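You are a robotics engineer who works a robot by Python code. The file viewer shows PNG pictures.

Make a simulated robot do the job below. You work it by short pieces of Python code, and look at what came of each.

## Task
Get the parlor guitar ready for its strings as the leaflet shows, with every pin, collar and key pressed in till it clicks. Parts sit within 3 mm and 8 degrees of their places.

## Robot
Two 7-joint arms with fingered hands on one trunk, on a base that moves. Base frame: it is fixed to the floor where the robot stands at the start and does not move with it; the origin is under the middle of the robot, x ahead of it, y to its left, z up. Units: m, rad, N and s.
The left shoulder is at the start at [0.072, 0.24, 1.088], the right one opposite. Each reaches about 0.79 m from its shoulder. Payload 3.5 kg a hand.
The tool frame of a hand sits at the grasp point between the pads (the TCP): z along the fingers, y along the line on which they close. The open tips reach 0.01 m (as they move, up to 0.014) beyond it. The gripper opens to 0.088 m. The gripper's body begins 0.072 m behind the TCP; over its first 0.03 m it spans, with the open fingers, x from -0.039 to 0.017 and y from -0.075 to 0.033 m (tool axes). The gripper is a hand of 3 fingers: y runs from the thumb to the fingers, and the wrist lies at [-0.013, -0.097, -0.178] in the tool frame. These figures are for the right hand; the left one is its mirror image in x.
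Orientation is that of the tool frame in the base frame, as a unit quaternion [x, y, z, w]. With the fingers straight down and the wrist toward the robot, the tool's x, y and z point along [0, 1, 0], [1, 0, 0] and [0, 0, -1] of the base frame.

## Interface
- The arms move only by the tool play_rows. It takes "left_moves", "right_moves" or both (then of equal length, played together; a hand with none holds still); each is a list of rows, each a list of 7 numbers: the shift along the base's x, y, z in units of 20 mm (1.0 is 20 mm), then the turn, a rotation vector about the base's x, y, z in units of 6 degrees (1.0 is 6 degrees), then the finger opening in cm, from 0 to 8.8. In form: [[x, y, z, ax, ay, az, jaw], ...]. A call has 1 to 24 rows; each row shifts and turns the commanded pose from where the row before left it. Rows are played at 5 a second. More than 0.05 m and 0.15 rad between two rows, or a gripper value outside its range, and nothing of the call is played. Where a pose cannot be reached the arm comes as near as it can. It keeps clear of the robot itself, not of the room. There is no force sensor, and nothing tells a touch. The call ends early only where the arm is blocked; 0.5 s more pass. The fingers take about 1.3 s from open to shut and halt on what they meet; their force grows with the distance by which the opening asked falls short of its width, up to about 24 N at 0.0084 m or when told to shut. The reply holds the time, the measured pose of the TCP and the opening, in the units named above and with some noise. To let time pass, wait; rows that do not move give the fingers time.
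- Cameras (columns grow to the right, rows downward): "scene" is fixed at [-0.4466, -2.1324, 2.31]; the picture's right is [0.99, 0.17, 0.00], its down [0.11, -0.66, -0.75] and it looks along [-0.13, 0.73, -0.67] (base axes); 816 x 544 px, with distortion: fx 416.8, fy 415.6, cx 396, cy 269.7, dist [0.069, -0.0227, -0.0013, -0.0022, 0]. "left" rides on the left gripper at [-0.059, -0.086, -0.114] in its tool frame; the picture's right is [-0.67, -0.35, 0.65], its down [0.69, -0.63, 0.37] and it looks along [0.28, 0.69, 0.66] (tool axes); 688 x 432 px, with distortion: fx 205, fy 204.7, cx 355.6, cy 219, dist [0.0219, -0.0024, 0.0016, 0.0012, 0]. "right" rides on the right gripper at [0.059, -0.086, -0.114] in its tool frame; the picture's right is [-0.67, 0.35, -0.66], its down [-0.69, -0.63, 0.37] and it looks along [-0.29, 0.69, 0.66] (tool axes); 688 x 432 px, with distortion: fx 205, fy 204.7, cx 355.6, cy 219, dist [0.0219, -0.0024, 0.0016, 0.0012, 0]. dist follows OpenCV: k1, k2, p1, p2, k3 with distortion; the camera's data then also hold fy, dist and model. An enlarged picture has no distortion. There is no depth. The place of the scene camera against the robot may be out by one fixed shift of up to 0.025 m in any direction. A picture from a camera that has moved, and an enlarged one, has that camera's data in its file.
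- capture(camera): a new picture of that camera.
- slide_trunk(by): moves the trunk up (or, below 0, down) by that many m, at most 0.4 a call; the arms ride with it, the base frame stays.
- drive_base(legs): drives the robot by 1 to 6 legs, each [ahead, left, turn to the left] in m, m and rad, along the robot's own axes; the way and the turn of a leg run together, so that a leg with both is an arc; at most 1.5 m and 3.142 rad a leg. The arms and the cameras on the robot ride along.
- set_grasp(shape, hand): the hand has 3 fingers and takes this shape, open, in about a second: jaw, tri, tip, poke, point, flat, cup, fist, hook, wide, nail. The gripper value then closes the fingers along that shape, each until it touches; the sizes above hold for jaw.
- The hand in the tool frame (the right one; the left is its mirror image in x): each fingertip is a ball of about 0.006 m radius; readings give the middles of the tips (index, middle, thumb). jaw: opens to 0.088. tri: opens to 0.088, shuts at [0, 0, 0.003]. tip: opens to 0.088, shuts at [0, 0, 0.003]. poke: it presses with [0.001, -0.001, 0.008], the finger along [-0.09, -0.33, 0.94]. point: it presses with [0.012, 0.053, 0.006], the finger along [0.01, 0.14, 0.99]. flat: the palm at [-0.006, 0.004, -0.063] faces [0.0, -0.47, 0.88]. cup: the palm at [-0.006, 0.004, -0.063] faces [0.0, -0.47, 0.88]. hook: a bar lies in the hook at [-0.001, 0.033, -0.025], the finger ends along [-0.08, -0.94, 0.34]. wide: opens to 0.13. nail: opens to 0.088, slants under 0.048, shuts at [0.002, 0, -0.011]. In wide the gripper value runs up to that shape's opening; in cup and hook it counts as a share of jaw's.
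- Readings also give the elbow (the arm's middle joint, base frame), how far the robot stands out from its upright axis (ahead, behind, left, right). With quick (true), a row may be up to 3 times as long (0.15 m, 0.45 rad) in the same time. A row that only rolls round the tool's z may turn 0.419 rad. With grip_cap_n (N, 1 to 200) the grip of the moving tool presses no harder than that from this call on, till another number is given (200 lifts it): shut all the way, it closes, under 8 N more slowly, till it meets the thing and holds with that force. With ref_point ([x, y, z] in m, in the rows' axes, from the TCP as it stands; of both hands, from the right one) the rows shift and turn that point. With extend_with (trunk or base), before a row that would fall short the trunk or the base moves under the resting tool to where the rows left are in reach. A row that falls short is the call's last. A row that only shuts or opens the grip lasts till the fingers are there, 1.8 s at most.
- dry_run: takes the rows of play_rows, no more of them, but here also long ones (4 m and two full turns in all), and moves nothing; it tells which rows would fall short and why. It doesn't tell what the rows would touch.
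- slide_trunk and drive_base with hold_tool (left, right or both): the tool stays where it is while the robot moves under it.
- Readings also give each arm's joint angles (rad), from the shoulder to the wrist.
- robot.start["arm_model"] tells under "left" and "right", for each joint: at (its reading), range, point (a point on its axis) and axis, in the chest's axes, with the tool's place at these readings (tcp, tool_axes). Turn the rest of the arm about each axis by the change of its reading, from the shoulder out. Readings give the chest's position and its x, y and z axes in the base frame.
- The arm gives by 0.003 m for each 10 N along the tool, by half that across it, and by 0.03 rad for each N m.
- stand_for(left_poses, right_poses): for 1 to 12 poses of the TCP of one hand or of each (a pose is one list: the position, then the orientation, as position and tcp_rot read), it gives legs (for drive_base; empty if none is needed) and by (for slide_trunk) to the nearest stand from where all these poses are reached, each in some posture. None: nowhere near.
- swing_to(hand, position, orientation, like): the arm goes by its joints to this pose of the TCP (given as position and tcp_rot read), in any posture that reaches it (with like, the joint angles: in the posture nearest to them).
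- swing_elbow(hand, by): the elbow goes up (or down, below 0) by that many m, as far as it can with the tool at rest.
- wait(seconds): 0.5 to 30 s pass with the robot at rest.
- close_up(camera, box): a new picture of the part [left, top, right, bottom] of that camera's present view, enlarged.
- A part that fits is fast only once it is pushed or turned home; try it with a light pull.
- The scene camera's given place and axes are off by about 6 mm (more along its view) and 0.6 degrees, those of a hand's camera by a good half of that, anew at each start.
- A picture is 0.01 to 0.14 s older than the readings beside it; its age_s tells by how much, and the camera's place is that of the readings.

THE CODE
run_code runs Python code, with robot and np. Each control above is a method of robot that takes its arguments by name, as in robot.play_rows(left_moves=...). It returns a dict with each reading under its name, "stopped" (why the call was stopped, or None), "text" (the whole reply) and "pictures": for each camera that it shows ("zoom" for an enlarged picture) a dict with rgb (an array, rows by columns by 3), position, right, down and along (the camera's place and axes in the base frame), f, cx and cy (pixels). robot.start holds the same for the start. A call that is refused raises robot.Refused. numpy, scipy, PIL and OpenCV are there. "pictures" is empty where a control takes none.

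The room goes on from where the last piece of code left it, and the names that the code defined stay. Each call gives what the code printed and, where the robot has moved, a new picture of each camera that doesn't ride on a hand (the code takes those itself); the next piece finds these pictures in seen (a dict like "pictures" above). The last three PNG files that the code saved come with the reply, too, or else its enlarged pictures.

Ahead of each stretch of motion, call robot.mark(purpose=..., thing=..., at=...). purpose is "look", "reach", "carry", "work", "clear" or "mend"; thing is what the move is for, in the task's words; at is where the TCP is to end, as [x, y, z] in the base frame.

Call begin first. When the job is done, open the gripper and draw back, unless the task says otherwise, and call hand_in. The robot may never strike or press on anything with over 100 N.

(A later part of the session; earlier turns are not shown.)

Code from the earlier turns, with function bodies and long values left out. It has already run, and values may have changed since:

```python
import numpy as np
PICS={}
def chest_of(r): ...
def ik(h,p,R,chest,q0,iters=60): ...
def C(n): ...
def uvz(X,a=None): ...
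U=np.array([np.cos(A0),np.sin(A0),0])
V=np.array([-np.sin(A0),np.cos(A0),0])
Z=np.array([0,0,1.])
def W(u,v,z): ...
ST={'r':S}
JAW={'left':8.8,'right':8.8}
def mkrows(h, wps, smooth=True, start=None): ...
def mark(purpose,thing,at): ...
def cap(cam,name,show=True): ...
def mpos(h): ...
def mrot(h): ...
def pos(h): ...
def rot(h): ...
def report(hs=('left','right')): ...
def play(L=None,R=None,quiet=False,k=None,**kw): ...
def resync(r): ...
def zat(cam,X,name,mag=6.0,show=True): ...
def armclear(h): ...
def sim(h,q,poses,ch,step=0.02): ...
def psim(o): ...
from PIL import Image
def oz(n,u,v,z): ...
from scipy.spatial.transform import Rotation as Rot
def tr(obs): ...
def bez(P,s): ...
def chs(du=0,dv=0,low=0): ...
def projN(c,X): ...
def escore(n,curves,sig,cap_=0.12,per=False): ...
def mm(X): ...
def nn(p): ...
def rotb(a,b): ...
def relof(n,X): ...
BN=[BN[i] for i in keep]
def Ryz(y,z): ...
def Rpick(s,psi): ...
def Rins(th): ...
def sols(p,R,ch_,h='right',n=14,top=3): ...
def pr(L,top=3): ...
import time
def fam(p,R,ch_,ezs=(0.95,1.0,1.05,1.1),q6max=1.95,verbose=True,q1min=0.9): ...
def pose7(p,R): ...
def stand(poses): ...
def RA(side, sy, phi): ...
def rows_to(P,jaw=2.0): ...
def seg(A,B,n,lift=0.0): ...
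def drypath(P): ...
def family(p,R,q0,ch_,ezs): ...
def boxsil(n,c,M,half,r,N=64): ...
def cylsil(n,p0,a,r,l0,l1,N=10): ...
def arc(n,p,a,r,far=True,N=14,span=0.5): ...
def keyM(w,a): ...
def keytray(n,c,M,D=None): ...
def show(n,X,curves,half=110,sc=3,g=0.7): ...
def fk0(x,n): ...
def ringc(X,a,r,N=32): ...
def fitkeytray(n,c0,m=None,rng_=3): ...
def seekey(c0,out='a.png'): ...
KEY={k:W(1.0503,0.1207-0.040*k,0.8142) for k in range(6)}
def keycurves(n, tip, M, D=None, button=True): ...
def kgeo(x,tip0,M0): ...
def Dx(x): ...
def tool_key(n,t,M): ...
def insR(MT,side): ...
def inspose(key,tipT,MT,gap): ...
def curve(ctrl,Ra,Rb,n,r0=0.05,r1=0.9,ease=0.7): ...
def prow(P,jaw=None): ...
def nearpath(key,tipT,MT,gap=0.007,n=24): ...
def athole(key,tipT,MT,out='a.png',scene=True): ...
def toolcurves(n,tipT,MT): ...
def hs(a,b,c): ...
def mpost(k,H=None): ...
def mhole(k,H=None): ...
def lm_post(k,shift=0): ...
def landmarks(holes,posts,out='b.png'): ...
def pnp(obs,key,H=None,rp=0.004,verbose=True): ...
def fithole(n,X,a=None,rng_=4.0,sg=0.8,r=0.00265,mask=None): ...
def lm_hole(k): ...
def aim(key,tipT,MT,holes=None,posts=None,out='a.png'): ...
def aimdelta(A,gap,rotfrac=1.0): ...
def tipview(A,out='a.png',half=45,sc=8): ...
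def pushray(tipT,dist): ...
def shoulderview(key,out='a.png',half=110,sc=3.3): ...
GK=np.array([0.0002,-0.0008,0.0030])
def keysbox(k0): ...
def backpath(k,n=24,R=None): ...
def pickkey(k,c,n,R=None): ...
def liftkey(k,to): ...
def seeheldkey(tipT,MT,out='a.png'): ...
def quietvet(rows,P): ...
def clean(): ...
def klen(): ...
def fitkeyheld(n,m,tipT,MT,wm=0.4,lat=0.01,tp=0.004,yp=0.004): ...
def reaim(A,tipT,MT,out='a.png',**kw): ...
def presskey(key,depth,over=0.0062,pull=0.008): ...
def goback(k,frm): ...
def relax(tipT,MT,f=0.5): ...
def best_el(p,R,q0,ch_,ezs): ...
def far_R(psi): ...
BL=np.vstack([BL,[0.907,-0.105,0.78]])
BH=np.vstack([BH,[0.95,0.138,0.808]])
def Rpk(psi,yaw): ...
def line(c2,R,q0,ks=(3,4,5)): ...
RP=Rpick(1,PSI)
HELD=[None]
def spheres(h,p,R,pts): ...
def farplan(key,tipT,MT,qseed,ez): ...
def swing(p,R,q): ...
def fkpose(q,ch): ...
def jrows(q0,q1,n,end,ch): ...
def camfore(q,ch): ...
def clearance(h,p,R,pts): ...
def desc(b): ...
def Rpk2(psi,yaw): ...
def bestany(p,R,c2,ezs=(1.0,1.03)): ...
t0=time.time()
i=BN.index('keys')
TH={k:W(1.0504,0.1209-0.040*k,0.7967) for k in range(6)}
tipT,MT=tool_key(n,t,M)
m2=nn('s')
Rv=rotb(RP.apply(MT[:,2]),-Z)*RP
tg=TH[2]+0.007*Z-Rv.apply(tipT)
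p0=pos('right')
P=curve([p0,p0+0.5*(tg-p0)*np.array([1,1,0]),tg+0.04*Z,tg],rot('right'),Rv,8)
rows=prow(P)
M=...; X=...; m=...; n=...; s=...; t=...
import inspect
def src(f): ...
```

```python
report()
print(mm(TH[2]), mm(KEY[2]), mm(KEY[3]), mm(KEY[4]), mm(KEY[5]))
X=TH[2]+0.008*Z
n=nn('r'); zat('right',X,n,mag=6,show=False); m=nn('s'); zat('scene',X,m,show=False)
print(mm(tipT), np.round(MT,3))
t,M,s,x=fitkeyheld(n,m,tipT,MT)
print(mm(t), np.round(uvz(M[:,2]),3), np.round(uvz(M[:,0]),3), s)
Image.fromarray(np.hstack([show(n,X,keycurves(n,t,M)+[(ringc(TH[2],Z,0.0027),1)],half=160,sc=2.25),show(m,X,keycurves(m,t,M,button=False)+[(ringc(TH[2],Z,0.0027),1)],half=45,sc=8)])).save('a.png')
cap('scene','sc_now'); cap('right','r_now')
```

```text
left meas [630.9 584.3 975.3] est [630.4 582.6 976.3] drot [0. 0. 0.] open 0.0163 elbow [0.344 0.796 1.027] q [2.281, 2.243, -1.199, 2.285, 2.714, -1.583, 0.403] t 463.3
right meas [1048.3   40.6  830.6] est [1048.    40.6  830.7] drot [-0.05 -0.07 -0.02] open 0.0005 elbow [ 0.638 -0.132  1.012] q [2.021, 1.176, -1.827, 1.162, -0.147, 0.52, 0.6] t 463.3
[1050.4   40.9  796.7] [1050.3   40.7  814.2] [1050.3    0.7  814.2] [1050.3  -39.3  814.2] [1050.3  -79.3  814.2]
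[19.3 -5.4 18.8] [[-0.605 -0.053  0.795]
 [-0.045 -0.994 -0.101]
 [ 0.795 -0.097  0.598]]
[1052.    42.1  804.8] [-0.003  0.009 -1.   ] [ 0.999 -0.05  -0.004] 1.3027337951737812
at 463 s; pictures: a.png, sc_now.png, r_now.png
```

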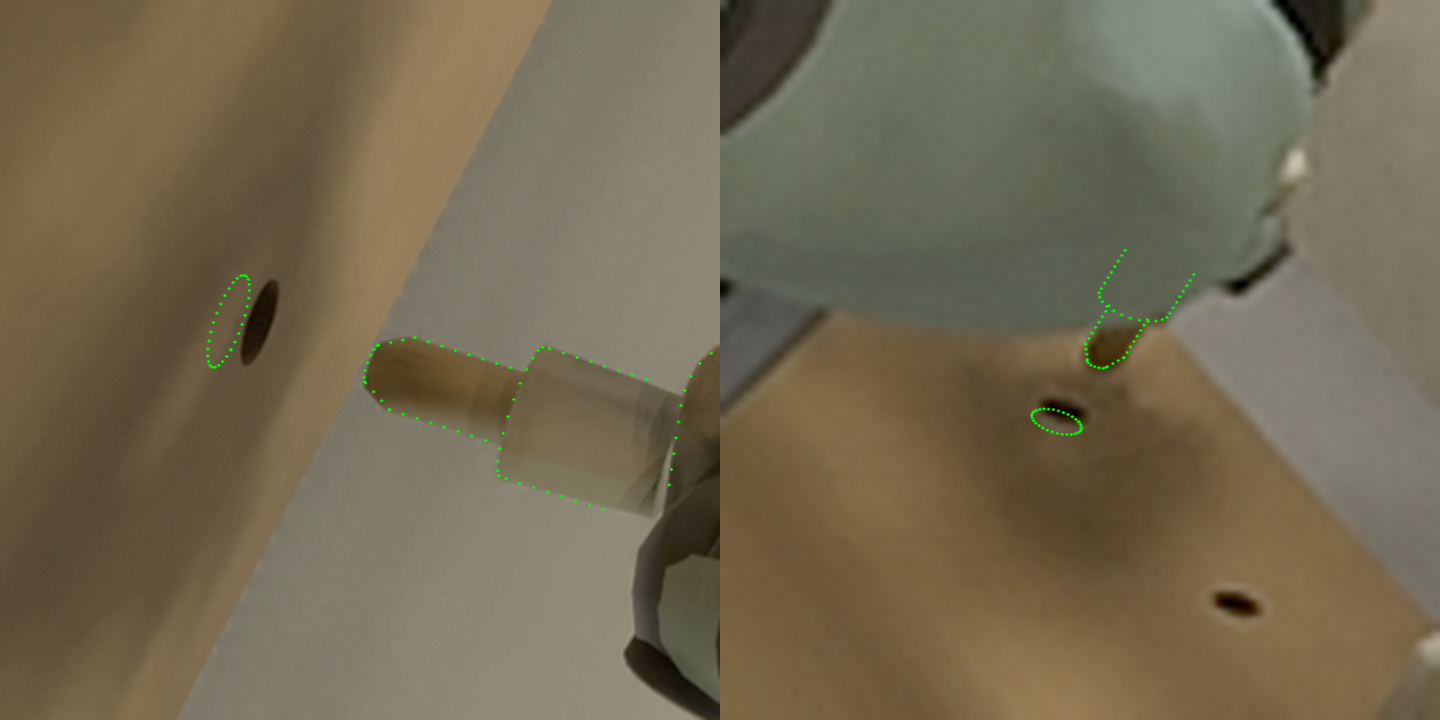

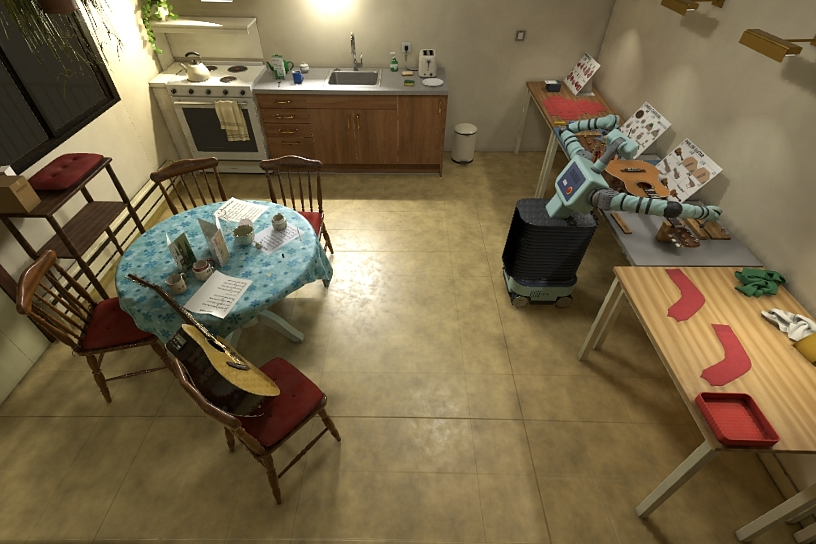

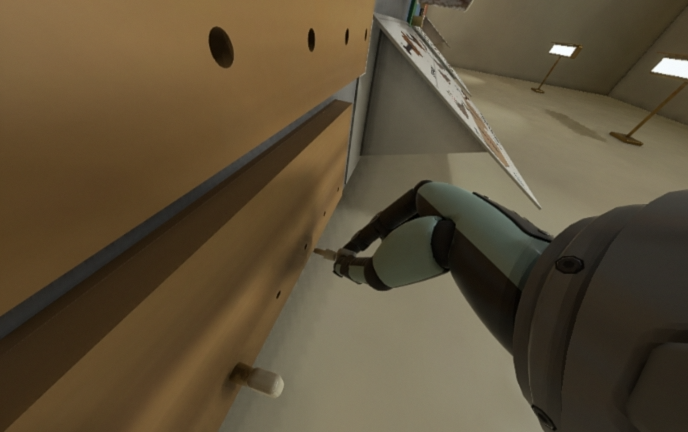

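```python
mark('mend','key',pos('right')-0.0012*U-0.0006*V-0.013*Z)
play(R=mkrows('right',[dict(d=-0.0012*U-0.0006*V-0.003*Z,n=1),dict(d=-0.0024*Z,n=1)],smooth=False),k=0.0)
X=TH[2]+0.003*Z
n=nn('r'); zat('right',X,n,mag=6,show=False); m=nn('s'); zat('scene',X,m,show=False)
t,M,s,x=fitkeyheld(n,None,tipT,MT)
print(mm(t), np.round(uvz(M[:,2]),3), np.round(uvz(M[:,0]),3), s)
Image.fromarray(np.hstack([show(n,X,[],half=90,sc=4),show(m,X,[],half=30,sc=12)])).save('a.png')
```

```text
right meas [1046.3   38.1  826.2] est [1046.8   40.   825.3] drot [-0.2  -0.06  0.03] open 0.0002 elbow [ 0.637 -0.134  1.009] q [2.007, 1.182, -1.819, 1.169, -0.143, 0.513, 0.59] t 464.2
[1050.9   41.8  799.3] [-0.004  0.012 -1.   ] [ 0.999 -0.044 -0.005] 0.9773530167912362
at 464 s; pictures: scene, a.png
```

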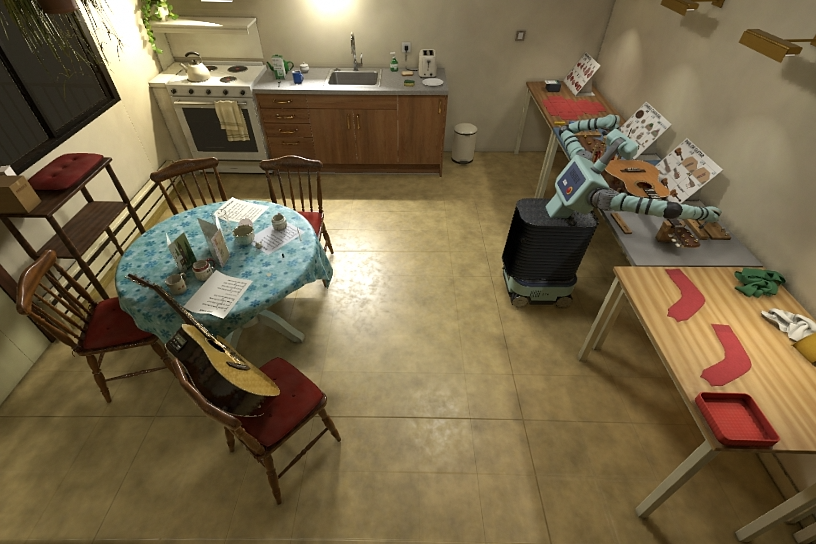

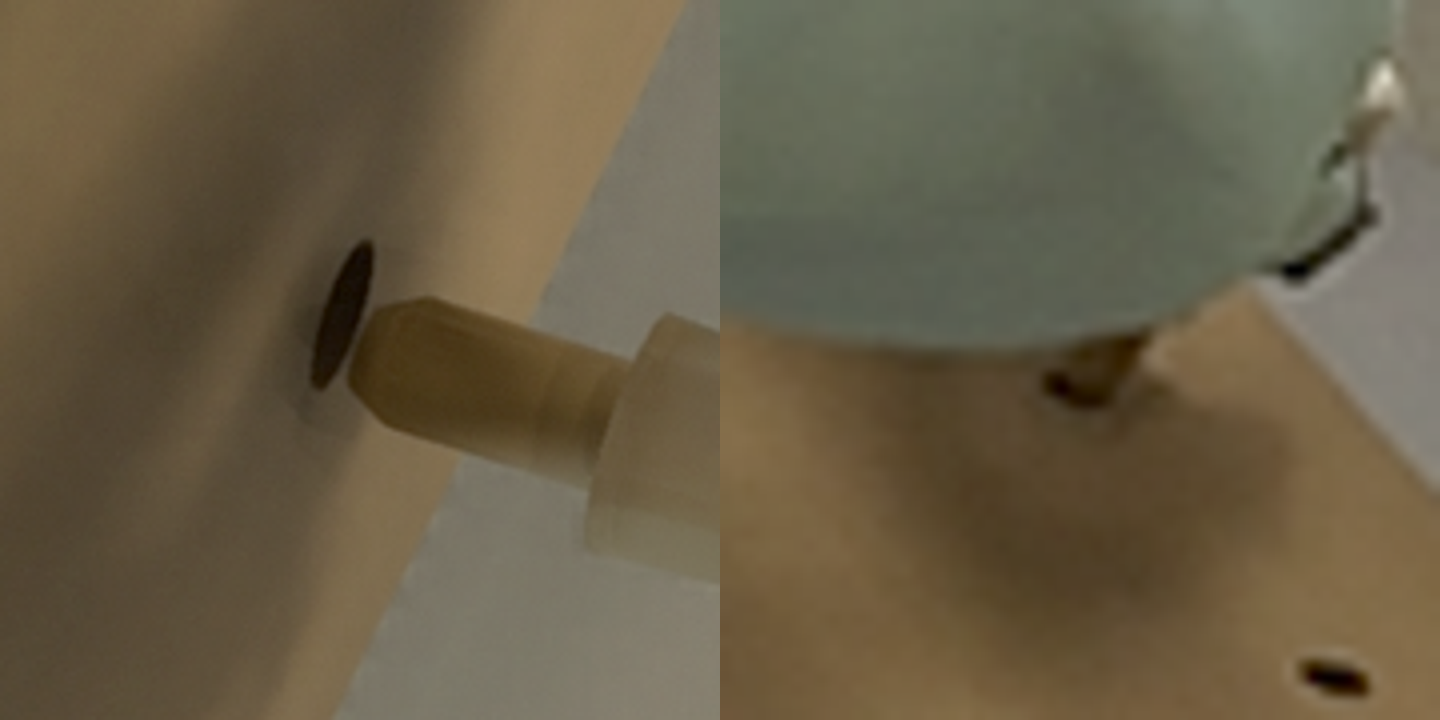

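```python
play(R=mkrows('right',[dict(d=-0.0008*U+0.0003*V-0.0003*Z,n=1),dict(d=-0.0035*Z,n=2)],smooth=False),k=0.0)
X=TH[2]+0.003*Z
n=nn('r'); zat('right',X,n,mag=6,show=False); m=nn('s'); zat('scene',X,m,show=False)
print(ST['r']['right_fingertips'],armclear('right'))
Image.fromarray(np.hstack([show(n,X,[],half=120,sc=3),show(m,X,[],half=30,sc=12)])).save('a.png')
```

```text
right meas [1046.9   40.   823.4] est [1046.    40.3  821.5] drot [-0.05 -0.23 -0.03] open 0.0002 elbow [ 0.635 -0.135  1.007] q [1.997, 1.18, -1.81, 1.169, -0.14, 0.508, 0.585] t 465.0
[[0.0001, 0.0076, 0.0044], [-0.0071, -0.0022, -0.0494], [0.0003, -0.0079, 0.0026]] (np.float64(0.012679940580462862), 'cam/pintray')
at 465 s; pictures: scene, a.png
```

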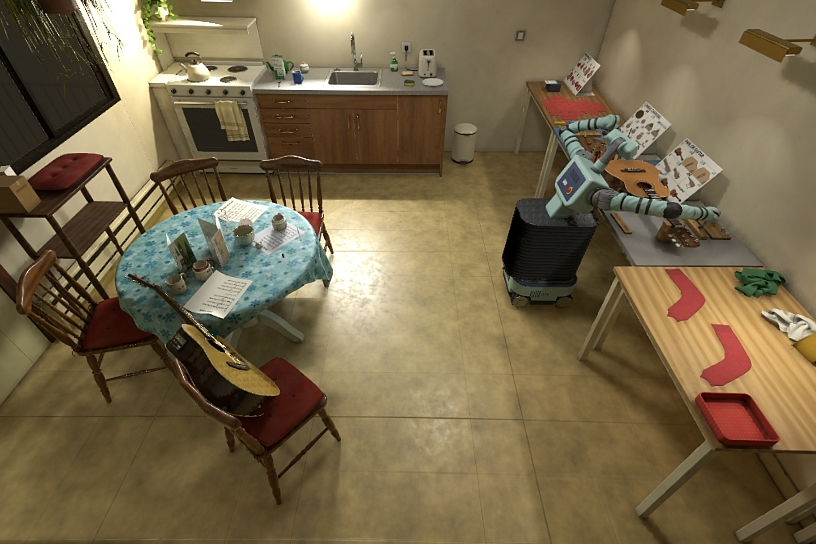

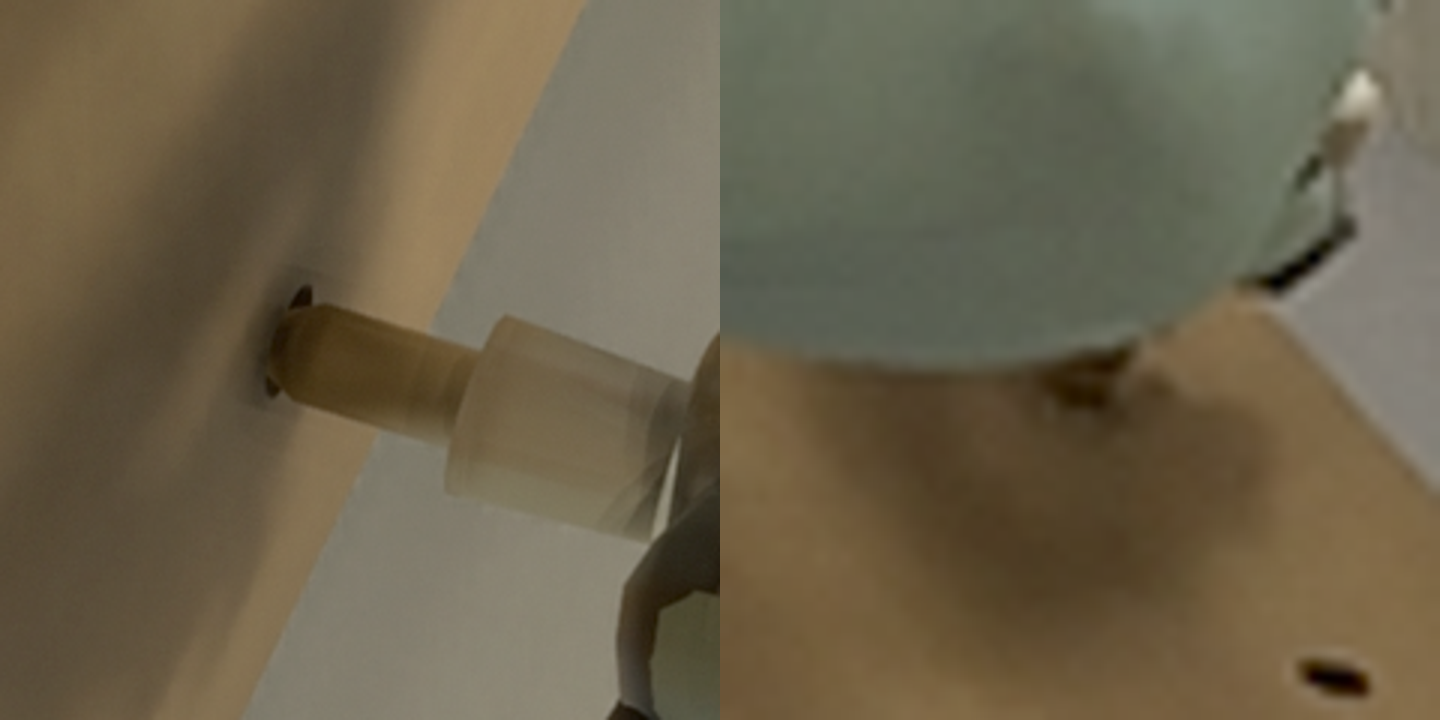

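```python
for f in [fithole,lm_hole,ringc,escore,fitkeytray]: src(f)
print([mm(x) for x in TH] if isinstance(TH,list) else {k:mm(v) for k,v in TH.items()})
print(mm(np.array(C(n)['position'])))
Image.fromarray(np.hstack([show(n,X,[],half=50,sc=7.2,g=0.55),show(m,X,[],half=18,sc=20,g=0.5)])).save('a.png')
cap('left','l_now')
print(projN(C(PICS['l_now']) if False else C('l_now'),X))
```

```text
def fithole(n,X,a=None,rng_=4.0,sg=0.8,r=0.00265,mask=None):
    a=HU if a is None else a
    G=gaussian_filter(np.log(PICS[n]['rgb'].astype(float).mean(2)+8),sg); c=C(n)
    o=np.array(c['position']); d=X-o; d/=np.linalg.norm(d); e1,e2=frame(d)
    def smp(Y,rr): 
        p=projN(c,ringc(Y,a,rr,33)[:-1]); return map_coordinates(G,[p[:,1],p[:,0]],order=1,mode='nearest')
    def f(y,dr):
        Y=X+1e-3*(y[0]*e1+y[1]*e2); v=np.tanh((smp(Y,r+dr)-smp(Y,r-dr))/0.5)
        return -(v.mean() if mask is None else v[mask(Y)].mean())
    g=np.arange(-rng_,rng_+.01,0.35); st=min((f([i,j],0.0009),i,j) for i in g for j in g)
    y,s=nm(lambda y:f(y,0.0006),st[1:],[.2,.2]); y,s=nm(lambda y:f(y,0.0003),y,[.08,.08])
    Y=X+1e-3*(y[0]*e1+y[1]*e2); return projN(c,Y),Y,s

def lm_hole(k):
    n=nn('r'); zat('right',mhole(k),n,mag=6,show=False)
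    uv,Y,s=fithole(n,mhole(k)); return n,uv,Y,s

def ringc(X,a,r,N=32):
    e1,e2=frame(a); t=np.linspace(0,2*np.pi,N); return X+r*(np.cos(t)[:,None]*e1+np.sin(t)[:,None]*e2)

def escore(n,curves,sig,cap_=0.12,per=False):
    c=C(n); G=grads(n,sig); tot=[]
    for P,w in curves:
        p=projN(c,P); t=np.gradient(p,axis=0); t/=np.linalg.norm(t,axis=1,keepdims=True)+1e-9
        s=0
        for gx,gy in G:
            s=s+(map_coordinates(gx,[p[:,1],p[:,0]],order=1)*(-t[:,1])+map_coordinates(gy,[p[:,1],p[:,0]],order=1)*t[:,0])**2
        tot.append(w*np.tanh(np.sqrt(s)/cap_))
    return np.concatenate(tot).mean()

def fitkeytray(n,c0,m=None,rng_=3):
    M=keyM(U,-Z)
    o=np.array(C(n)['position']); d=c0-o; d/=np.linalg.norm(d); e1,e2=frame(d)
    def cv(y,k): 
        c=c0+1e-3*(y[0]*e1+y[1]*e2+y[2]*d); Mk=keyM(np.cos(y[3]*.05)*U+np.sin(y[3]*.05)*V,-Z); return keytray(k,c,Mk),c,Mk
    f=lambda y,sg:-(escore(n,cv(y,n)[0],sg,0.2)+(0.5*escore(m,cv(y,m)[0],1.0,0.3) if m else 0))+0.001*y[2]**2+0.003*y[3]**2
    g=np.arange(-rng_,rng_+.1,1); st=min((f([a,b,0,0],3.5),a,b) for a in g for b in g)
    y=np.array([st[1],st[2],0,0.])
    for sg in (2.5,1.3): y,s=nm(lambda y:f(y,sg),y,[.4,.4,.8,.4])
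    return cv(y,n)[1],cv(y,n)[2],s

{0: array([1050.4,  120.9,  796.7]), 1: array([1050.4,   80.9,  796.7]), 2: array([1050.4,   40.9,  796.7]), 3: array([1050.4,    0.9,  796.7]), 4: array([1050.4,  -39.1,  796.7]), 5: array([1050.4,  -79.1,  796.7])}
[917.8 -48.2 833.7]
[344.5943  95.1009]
at 465 s; pictures: a.png, l_now.png
```

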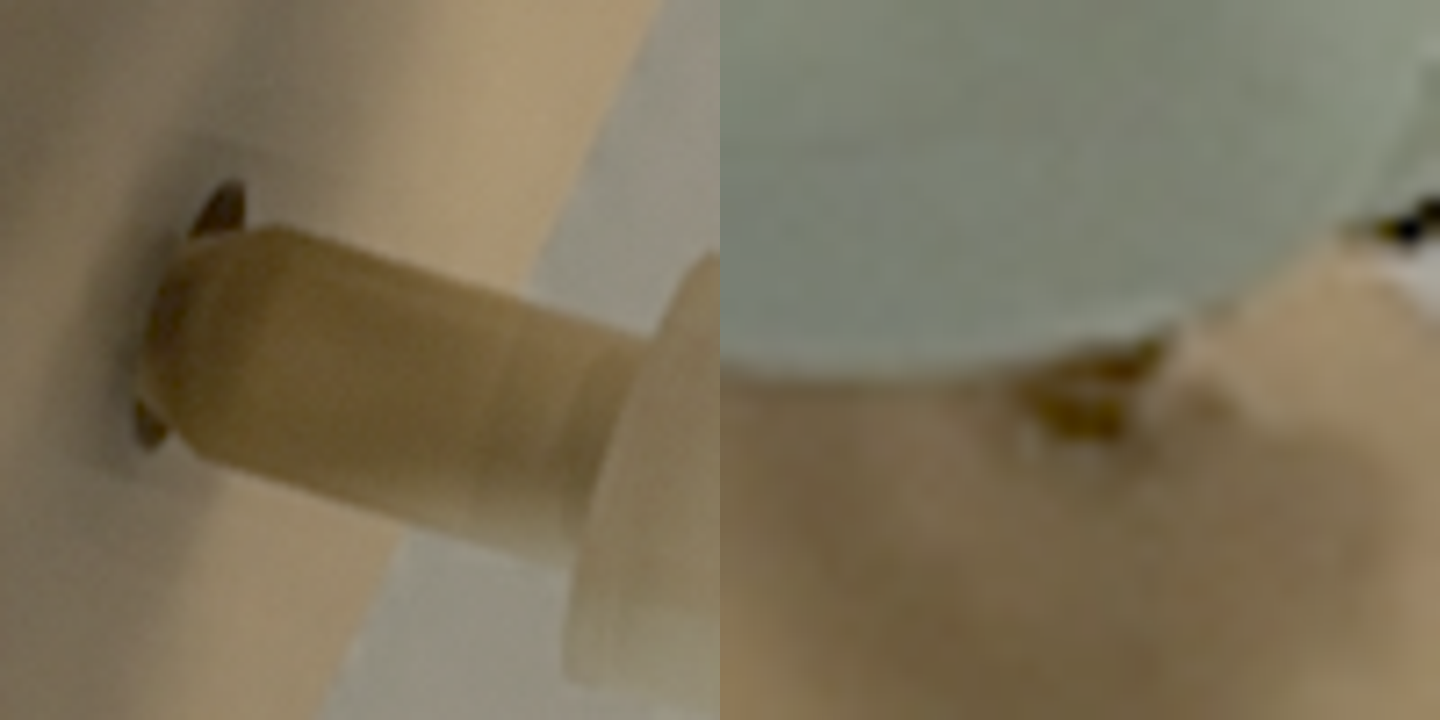

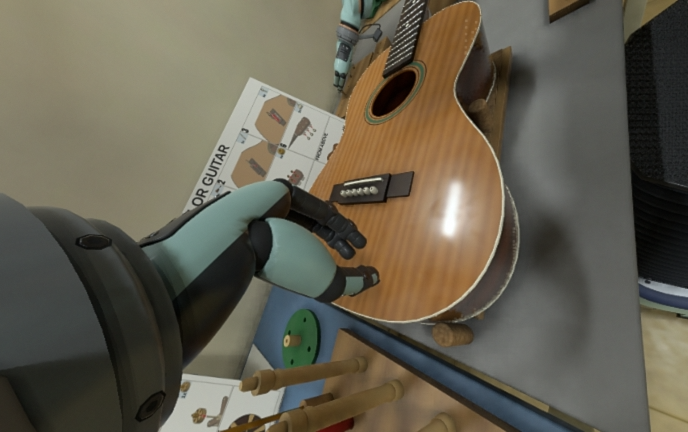

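```python
l=nn('l'); zat('left',X,l,mag=6,show=False)
print(mm(np.array(C(l)['position'])))
Image.fromarray(np.hstack([show(l,X,[],half=60,sc=6,g=0.7),show(l,X,[],half=24,sc=15,g=0.6)])).save('a.png')
```

```text
[ 527.7  596.5 1087.8]
at 465 s; pictures: a.png
```

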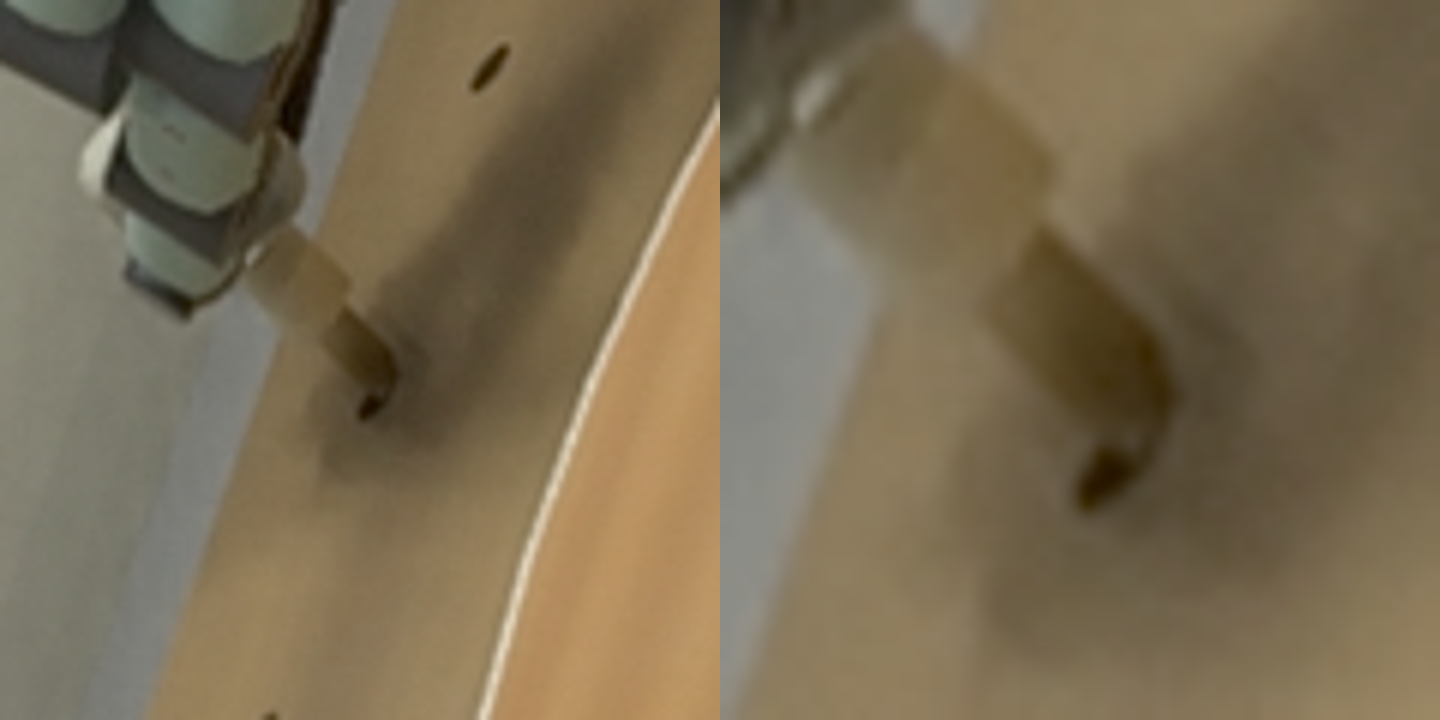

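```python
play(R=mkrows('right',[dict(d=0.0026*Z,n=1),dict(d=0.0009*U+0.0013*V,n=1)],smooth=False),k=0.0)
def tv():
    n=nn('r'); zat('right',X,n,mag=6,show=False); l=nn('l'); zat('left',X,l,mag=6,show=False)
    Image.fromarray(np.hstack([show(n,X,[],half=80,sc=4.5,g=0.6),show(l,X,[],half=24,sc=15,g=0.6)])).save('a.png'); return n,l
n,l=tv()
```

```text
right meas [1046.9   41.3  823.7] est [1046.9   41.6  824.1] drot [-0.1  -0.06 -0.18] open 0.0002 elbow [ 0.638 -0.129  1.007] q [2.004, 1.176, -1.815, 1.173, -0.141, 0.504, 0.593] t 465.8
at 466 s; pictures: scene, a.png
```

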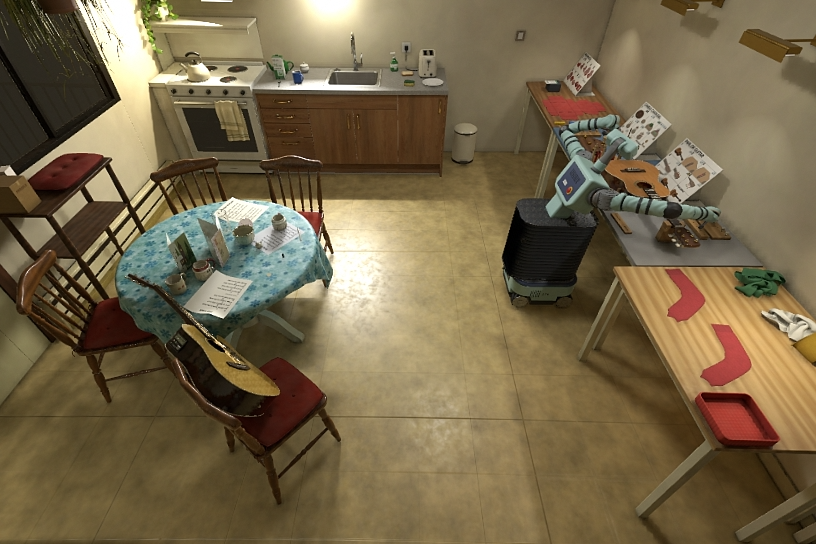

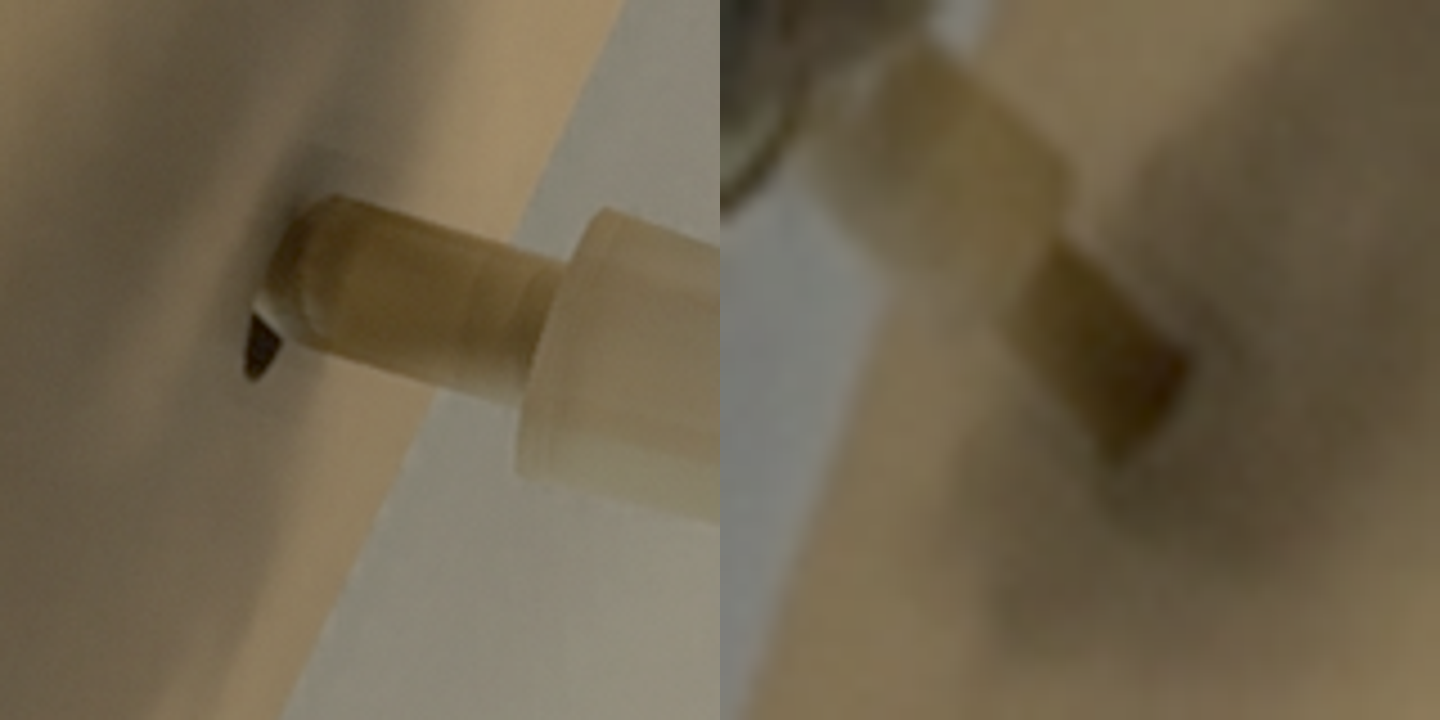

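```python
play(R=mkrows('right',[dict(d=0.0005*U-0.0007*V,n=1),dict(d=-0.003*Z,n=2)],smooth=False),k=0.0)
n,l=tv()
```

```text
right meas [1047.1   41.9  821.4] est [1047.4   40.9  821.1] drot [-0.05 -0.07 -0.02] open 0.0002 elbow [ 0.639 -0.134  1.005] q [1.993, 1.173, -1.808, 1.161, -0.141, 0.511, 0.583] t 467.5
at 467 s; pictures: scene, a.png
```

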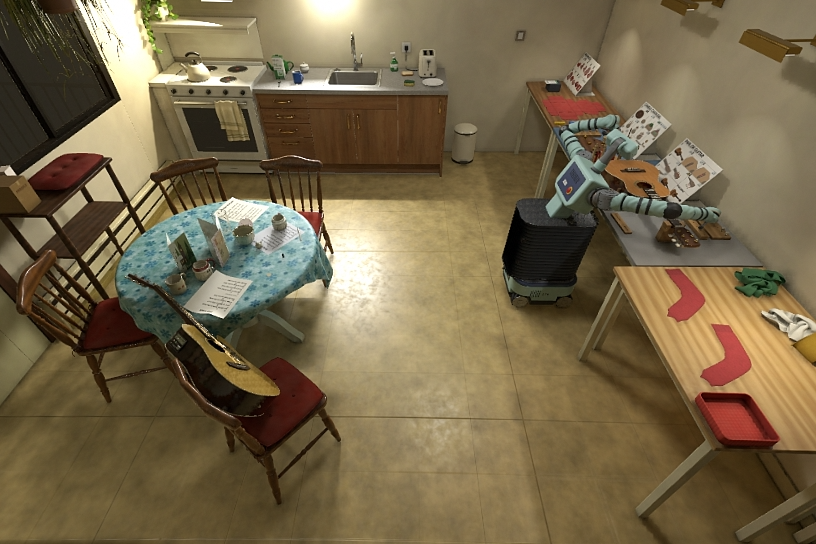

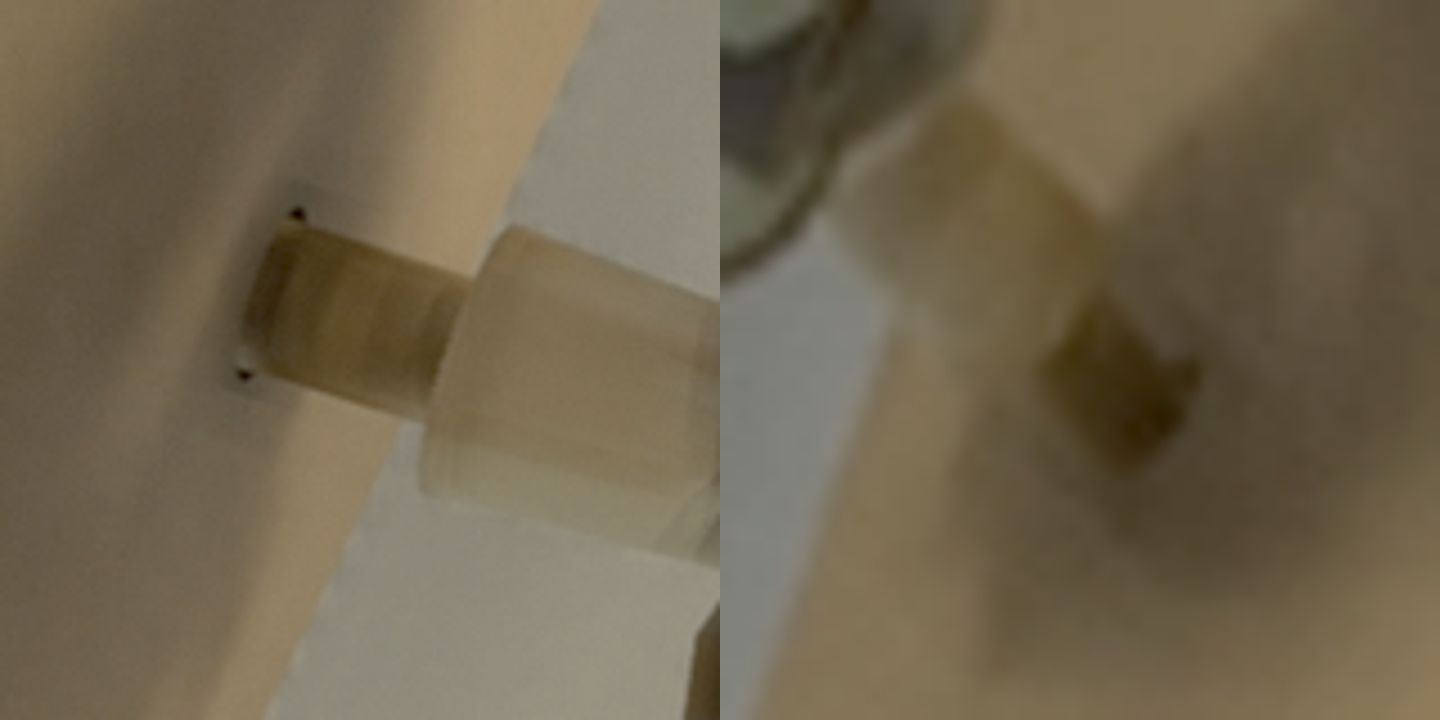

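```python
play(R=mkrows('right',[dict(d=-0.005*Z,n=2)],smooth=False),k=0.0); print(armclear('right'))
n,l=tv()
Image.open('a.png').save('b.png')
mark('clear','key',pos('right'))
play(R=mkrows('right',[dict(d=0*Z,jaw=2.0,n=1)],smooth=False),k=0.2); JAW['right']=2.0
n,l=tv(); print(JAW)
```

```text
right meas [1047.5   41.8  816.6] est [1047.4   40.9  816.1] drot [ 0.01 -0.07 -0.13] open 0.0002 elbow [ 0.638 -0.134  1.001] q [1.979, 1.171, -1.799, 1.162, -0.138, 0.504, 0.576] t 468.2
(np.float64(0.0052544883421054185), 'cam/pintray')
right meas [1047.5   42.   816.5] est [1047.4   40.9  816.1] drot [-0.05 -0.07 -0.02] open 0.0204 elbow [ 0.638 -0.134  1.001] q [1.979, 1.169, -1.799, 1.162, -0.138, 0.504, 0.576] t 469.7
{'left': 1.6, 'right': 2.0}
at 470 s; pictures: scene, b.png, a.png
```

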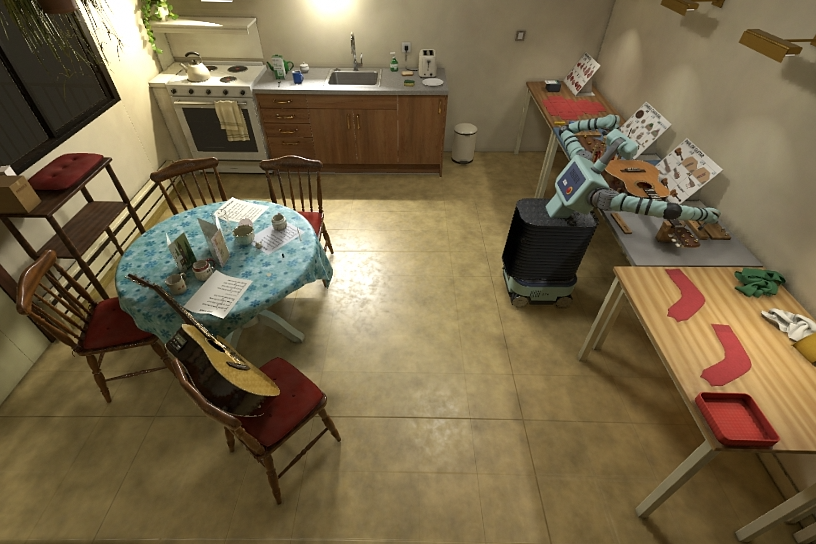

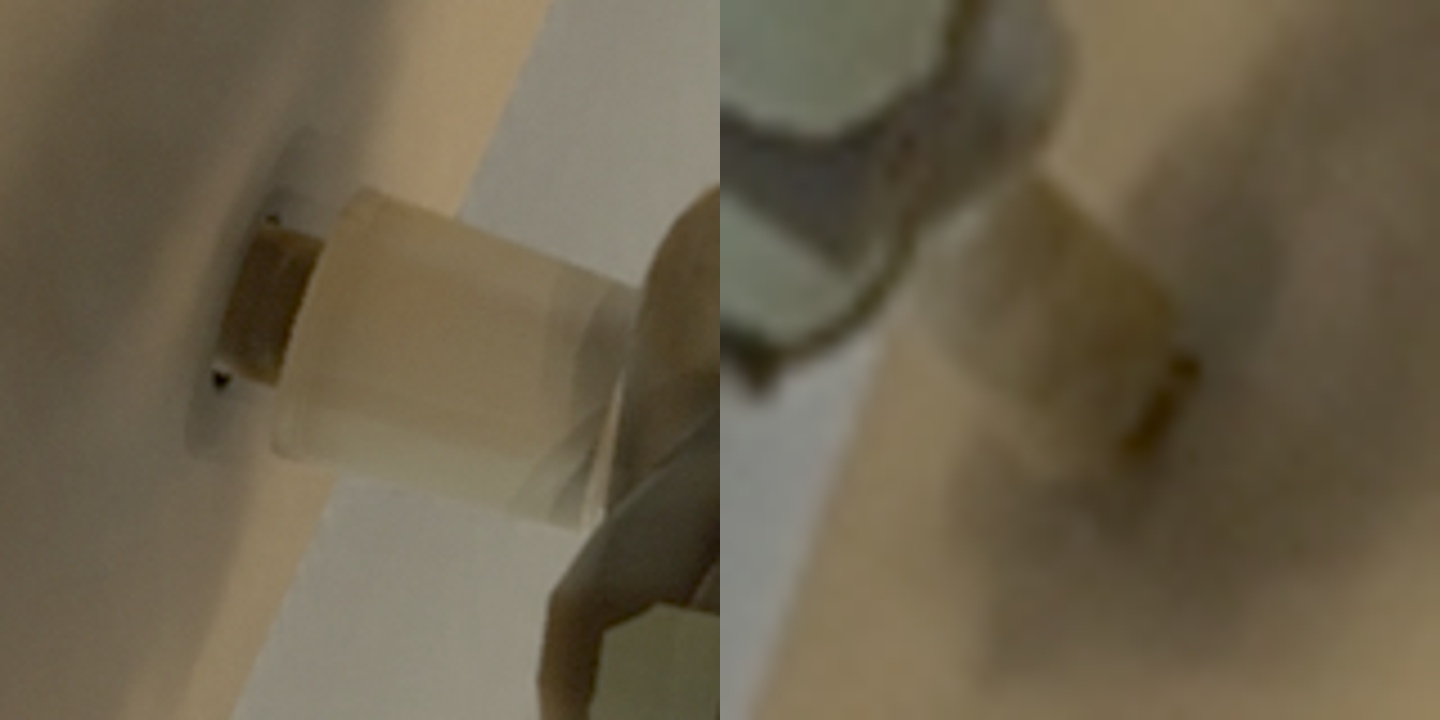

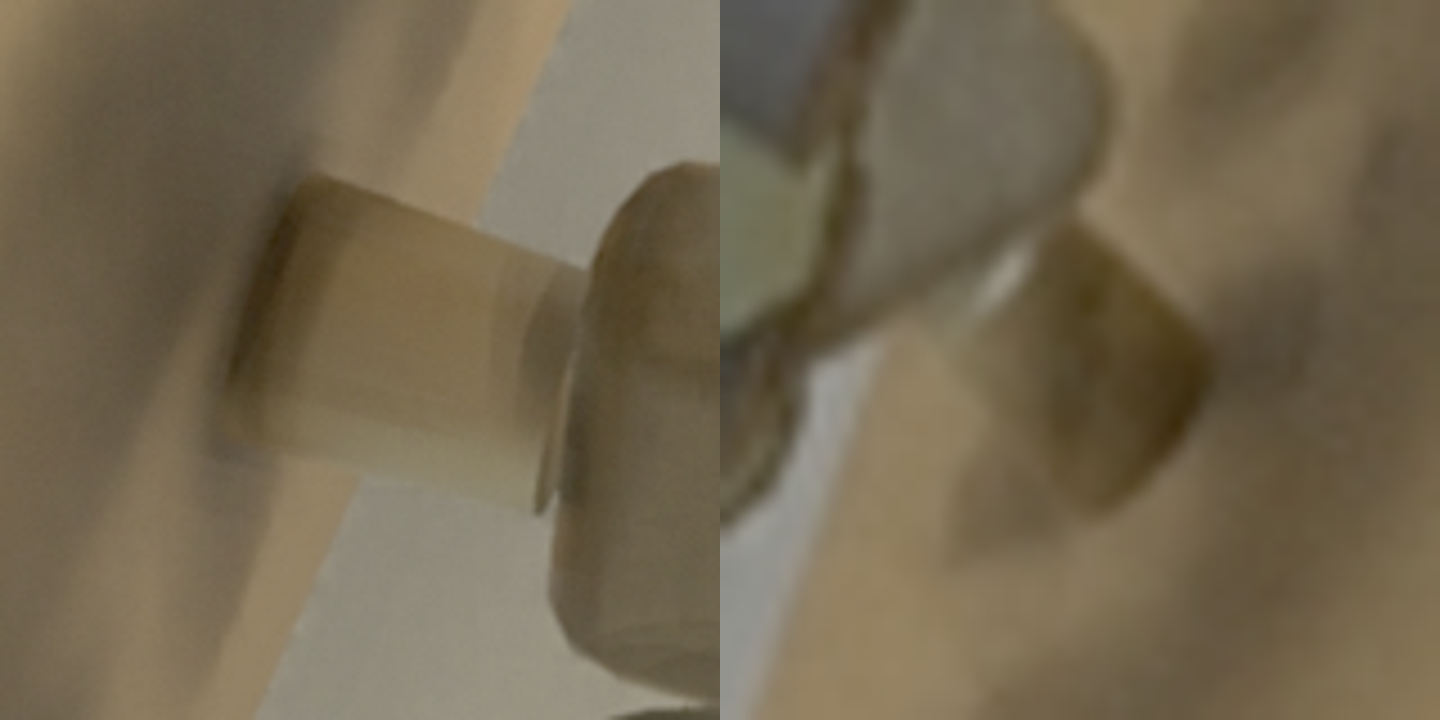

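```python
HELD[0]=None
print(BN); print(np.round(np.c_[BL,BH]*1000))
ch=chest_of(ST['r']); q0=np.array(ST['r']['right_joint angles'])
Ra=rot('right'); Rb=Rpick(-1,52)
pa=pos('right'); pb=KEY[2]-Rb.apply(GK)+0.034*Z
print(np.round(uvz((Rb*Ra.inv()).as_rotvec()),2))
for sg in (1,-1):
    Rm=Ra*Rot.from_rotvec([0,0,sg*np.pi/2]); print(sg,'tool y at the middle',np.round(uvz(Rm.as_matrix()[:,1]),2))
def turnpath(sg,n=22,lift=0.075,back=0.04,dv=0.0):
    P=[]
    ctrl=[pa,pa+0.05*Z-0.01*U,pa+(lift+0.03)*Z-back*U+dv*V,pb+(lift-0.004)*Z-back*U+dv*V,pb+0.03*Z-0.005*U,pb]
    s0=np.linspace(0,1,n+1)[1:]
    Re=Ra*Rot.from_rotvec([0,0,sg*np.pi]); dR=(Rb*Re.inv()).as_rotvec()
    for s in s0:
        w=np.clip((s-0.06)/0.94,0,1); w=0.75*w+0.25*w*w*(3-2*w)
        P.append((bez(ctrl,s),Rot.from_rotvec(dR*w)*Ra*Rot.from_rotvec([0,0,sg*np.pi*w])))
    return P
for sg in (1,-1):
    print(sg); P=turnpath(sg); psim(sim('right',q0,P,ch)[1::2])
```

```text
['table', 'neck', 'head', 'rest', 'body', 'wall', 'trays', 'candle', 'wood', 'rod', 'body0', 'body2', 'bridge', 'leaf', 'leaf', 'leaf', 'leaf', 'leaf', 'leaf', 'leaf', 'leaf', 'leaf', 'leaf', 'leaf', 'leaf', 'leaf', 'leaf', 'keys', 'pintray']
[[  465.  -320.   700.  1120.   680.   783.]
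 [  695.  -140.   875.   757.   170.   908.]
 [  683.  -305.   868.   765.  -140.   920.]
 [  675.  -125.   780.   775.   -80.   897.]
 [  595.   215.   780.   850.   360.   900.]
 [ 1113. -2000.     0.  2000.  2000.  2000.]
 [  973.   -98.   780.  1069.   140.   797.]
 [  470.   690.   780.  1100.  1300.   990.]
 [  350. -1400.   700.  1120.  -335.   800.]
 [  740.   730.   780.   790.   790.  1120.]
 [  630.   165.   780.   820.   220.   900.]
 [  555.   360.   780.   900.   660.   900.]
 [  660.   460.   780.   800.   510.   918.]
 [  926.   214.   780.  1120.   560.   800.]
 [  926.   214.   800.  1120.   560.   820.]
 [  936.   214.   820.  1120.   560.   840.]
 [  948.   214.   840.  1120.   560.   860.]
 [  960.   214.   860.  1120.   560.   880.]
 [  971.   214.   880.  1120.   560.   900.]
 [  983.   214.   900.  1120.   560.   920.]
 [  994.   214.   920.  1120.   560.   940.]
 [ 1006.   214.   940.  1120.   560.   960.]
 [ 1018.   214.   960.  1120.   560.   980.]
 [ 1029.   214.   980.  1120.   560.  1000.]
 [ 1041.   214.  1000.  1120.   560.  1020.]
 [ 1053.   214.  1020.  1120.   560.  1040.]
 [ 1064.   214.  1040.  1120.   560.  1060.]
 [ 1040.   -84.   780.  1062.   -35.   822.]
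 [  907.  -105.   780.   950.   138.   808.]]
[ 2.43  0.09 -1.86]
1 tool y at the middle [ 0.6  -0.08  0.8 ]
-1 tool y at the middle [-0.6   0.08 -0.8 ]
1
  err   0.0 clr   20 cam/pintray    margin 0.77 minq6 0.45 q [ 2.01  1.21 -1.8   1.22 -0.1   0.45  0.65] elbow [ 0.63 -0.14  1.01]
  err   0.0 clr   18 fore/head      margin 0.85 minq6 0.23 q [ 1.95  1.29 -1.67  1.37  0.07  0.23  0.75] elbow [ 0.62 -0.16  1.01]
  err   0.0 clr    5 fore/head      margin 1.00 minq6 0.02 q [ 1.76  1.33 -1.38  1.51  0.24 -0.05  0.83] elbow [ 0.6  -0.18  0.98]
  err   0.0 clr  -13 fore/neck      margin 0.89 minq6 0.29 q [ 1.5   1.29 -1.    1.63  0.27 -0.38  1.06] elbow [ 0.6  -0.19  0.94]
  err   0.0 clr  -34 fore/neck      margin 0.81 minq6 0.60 q [ 1.35  1.19 -0.78  1.7   0.25 -0.72  1.35] elbow [ 0.6  -0.18  0.9 ]
  err   0.0 clr  -43 fore/neck      margin 0.78 minq6 0.94 q [ 1.29  1.05 -0.63  1.73  0.25 -1.05  1.61] elbow [ 0.61 -0.16  0.87]
  err   0.0 clr  -43 fore/neck      margin 0.80 minq6 1.26 q [ 1.27  0.87 -0.51  1.7   0.24 -1.35  1.83] elbow [ 0.63 -0.12  0.83]
  err   0.0 clr  -42 fore/neck      margin 0.87 minq6 1.53 q [ 1.28  0.68 -0.41  1.61  0.21 -1.59  2.05] elbow [ 0.64 -0.07  0.81]
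  err   0.0 clr  -38 fore/neck      margin 0.75 minq6 1.72 q [ 1.32  0.51 -0.3   1.5   0.16 -1.75  2.25] elbow [ 0.65 -0.03  0.8 ]
  err   0.0 clr  -35 upper/table    margin 0.55 minq6 1.84 q [ 1.37  0.38 -0.19  1.36  0.12 -1.86  2.45] elbow [0.66 0.01 0.8 ]
  err   0.0 clr  -28 upper/table    margin 0.37 minq6 1.91 q [ 1.43  0.29 -0.08  1.24  0.09 -1.93  2.63] elbow [0.67 0.04 0.81]
-1
  err   0.0 clr   22 cam/pintray    margin 0.69 minq6 0.54 q [ 2.07  1.17 -1.88  1.16 -0.21  0.57  0.6 ] elbow [ 0.64 -0.13  1.02]
  err   0.0 clr   35 cam/forearm    margin 0.55 minq6 0.71 q [ 2.21  1.13 -2.01  1.1  -0.4   0.76  0.55] elbow [ 0.64 -0.11  1.05]
  err   0.0 clr   35 cam/forearm    margin 0.45 minq6 0.92 q [ 2.32  1.06 -2.12  1.03 -0.59  0.97  0.42] elbow [ 0.65 -0.09  1.07]
  err   0.2 clr   35 cam/forearm    margin 0.36 minq6 1.10 q [ 2.4   0.98 -2.21  0.96 -0.76  1.16  0.25] elbow [ 0.65 -0.07  1.09]
  err   0.2 clr   35 cam/forearm    margin 0.27 minq6 1.26 q [ 2.46  0.88 -2.29  0.9  -0.92  1.29  0.05] elbow [ 0.66 -0.04  1.1 ]
  err   0.1 clr   35 cam/forearm    margin 0.18 minq6 1.34 q [ 2.5   0.79 -2.38  0.9  -1.06  1.35 -0.12] elbow [ 0.66 -0.01  1.11]
  err   0.1 clr   35 cam/forearm    margin 0.10 minq6 1.34 q [ 2.54  0.71 -2.47  0.94 -1.2   1.34 -0.25] elbow [0.66 0.01 1.11]
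  err   0.1 clr   35 cam/forearm    margin 0.01 minq6 1.27 q [ 2.56  0.64 -2.55  1.01 -1.34  1.27 -0.32] elbow [0.66 0.03 1.12]
  err   0.2 clr   35 cam/forearm    margin 0.00 minq6 1.21 q [ 2.55  0.61 -2.57  1.09 -1.57  1.21 -0.34] elbow [0.66 0.04 1.11]
  err   0.2 clr   35 cam/forearm    margin 0.00 minq6 1.18 q [ 2.52  0.6  -2.57  1.17 -1.83  1.18 -0.33] elbow [0.67 0.04 1.1 ]
  err   0.2 clr   35 cam/forearm    margin 0.00 minq6 1.18 q [ 2.49  0.59 -2.57  1.24 -2.08  1.18 -0.31] elbow [0.67 0.04 1.09]
at 470 s; pictures: none, as the robot has not moved
```

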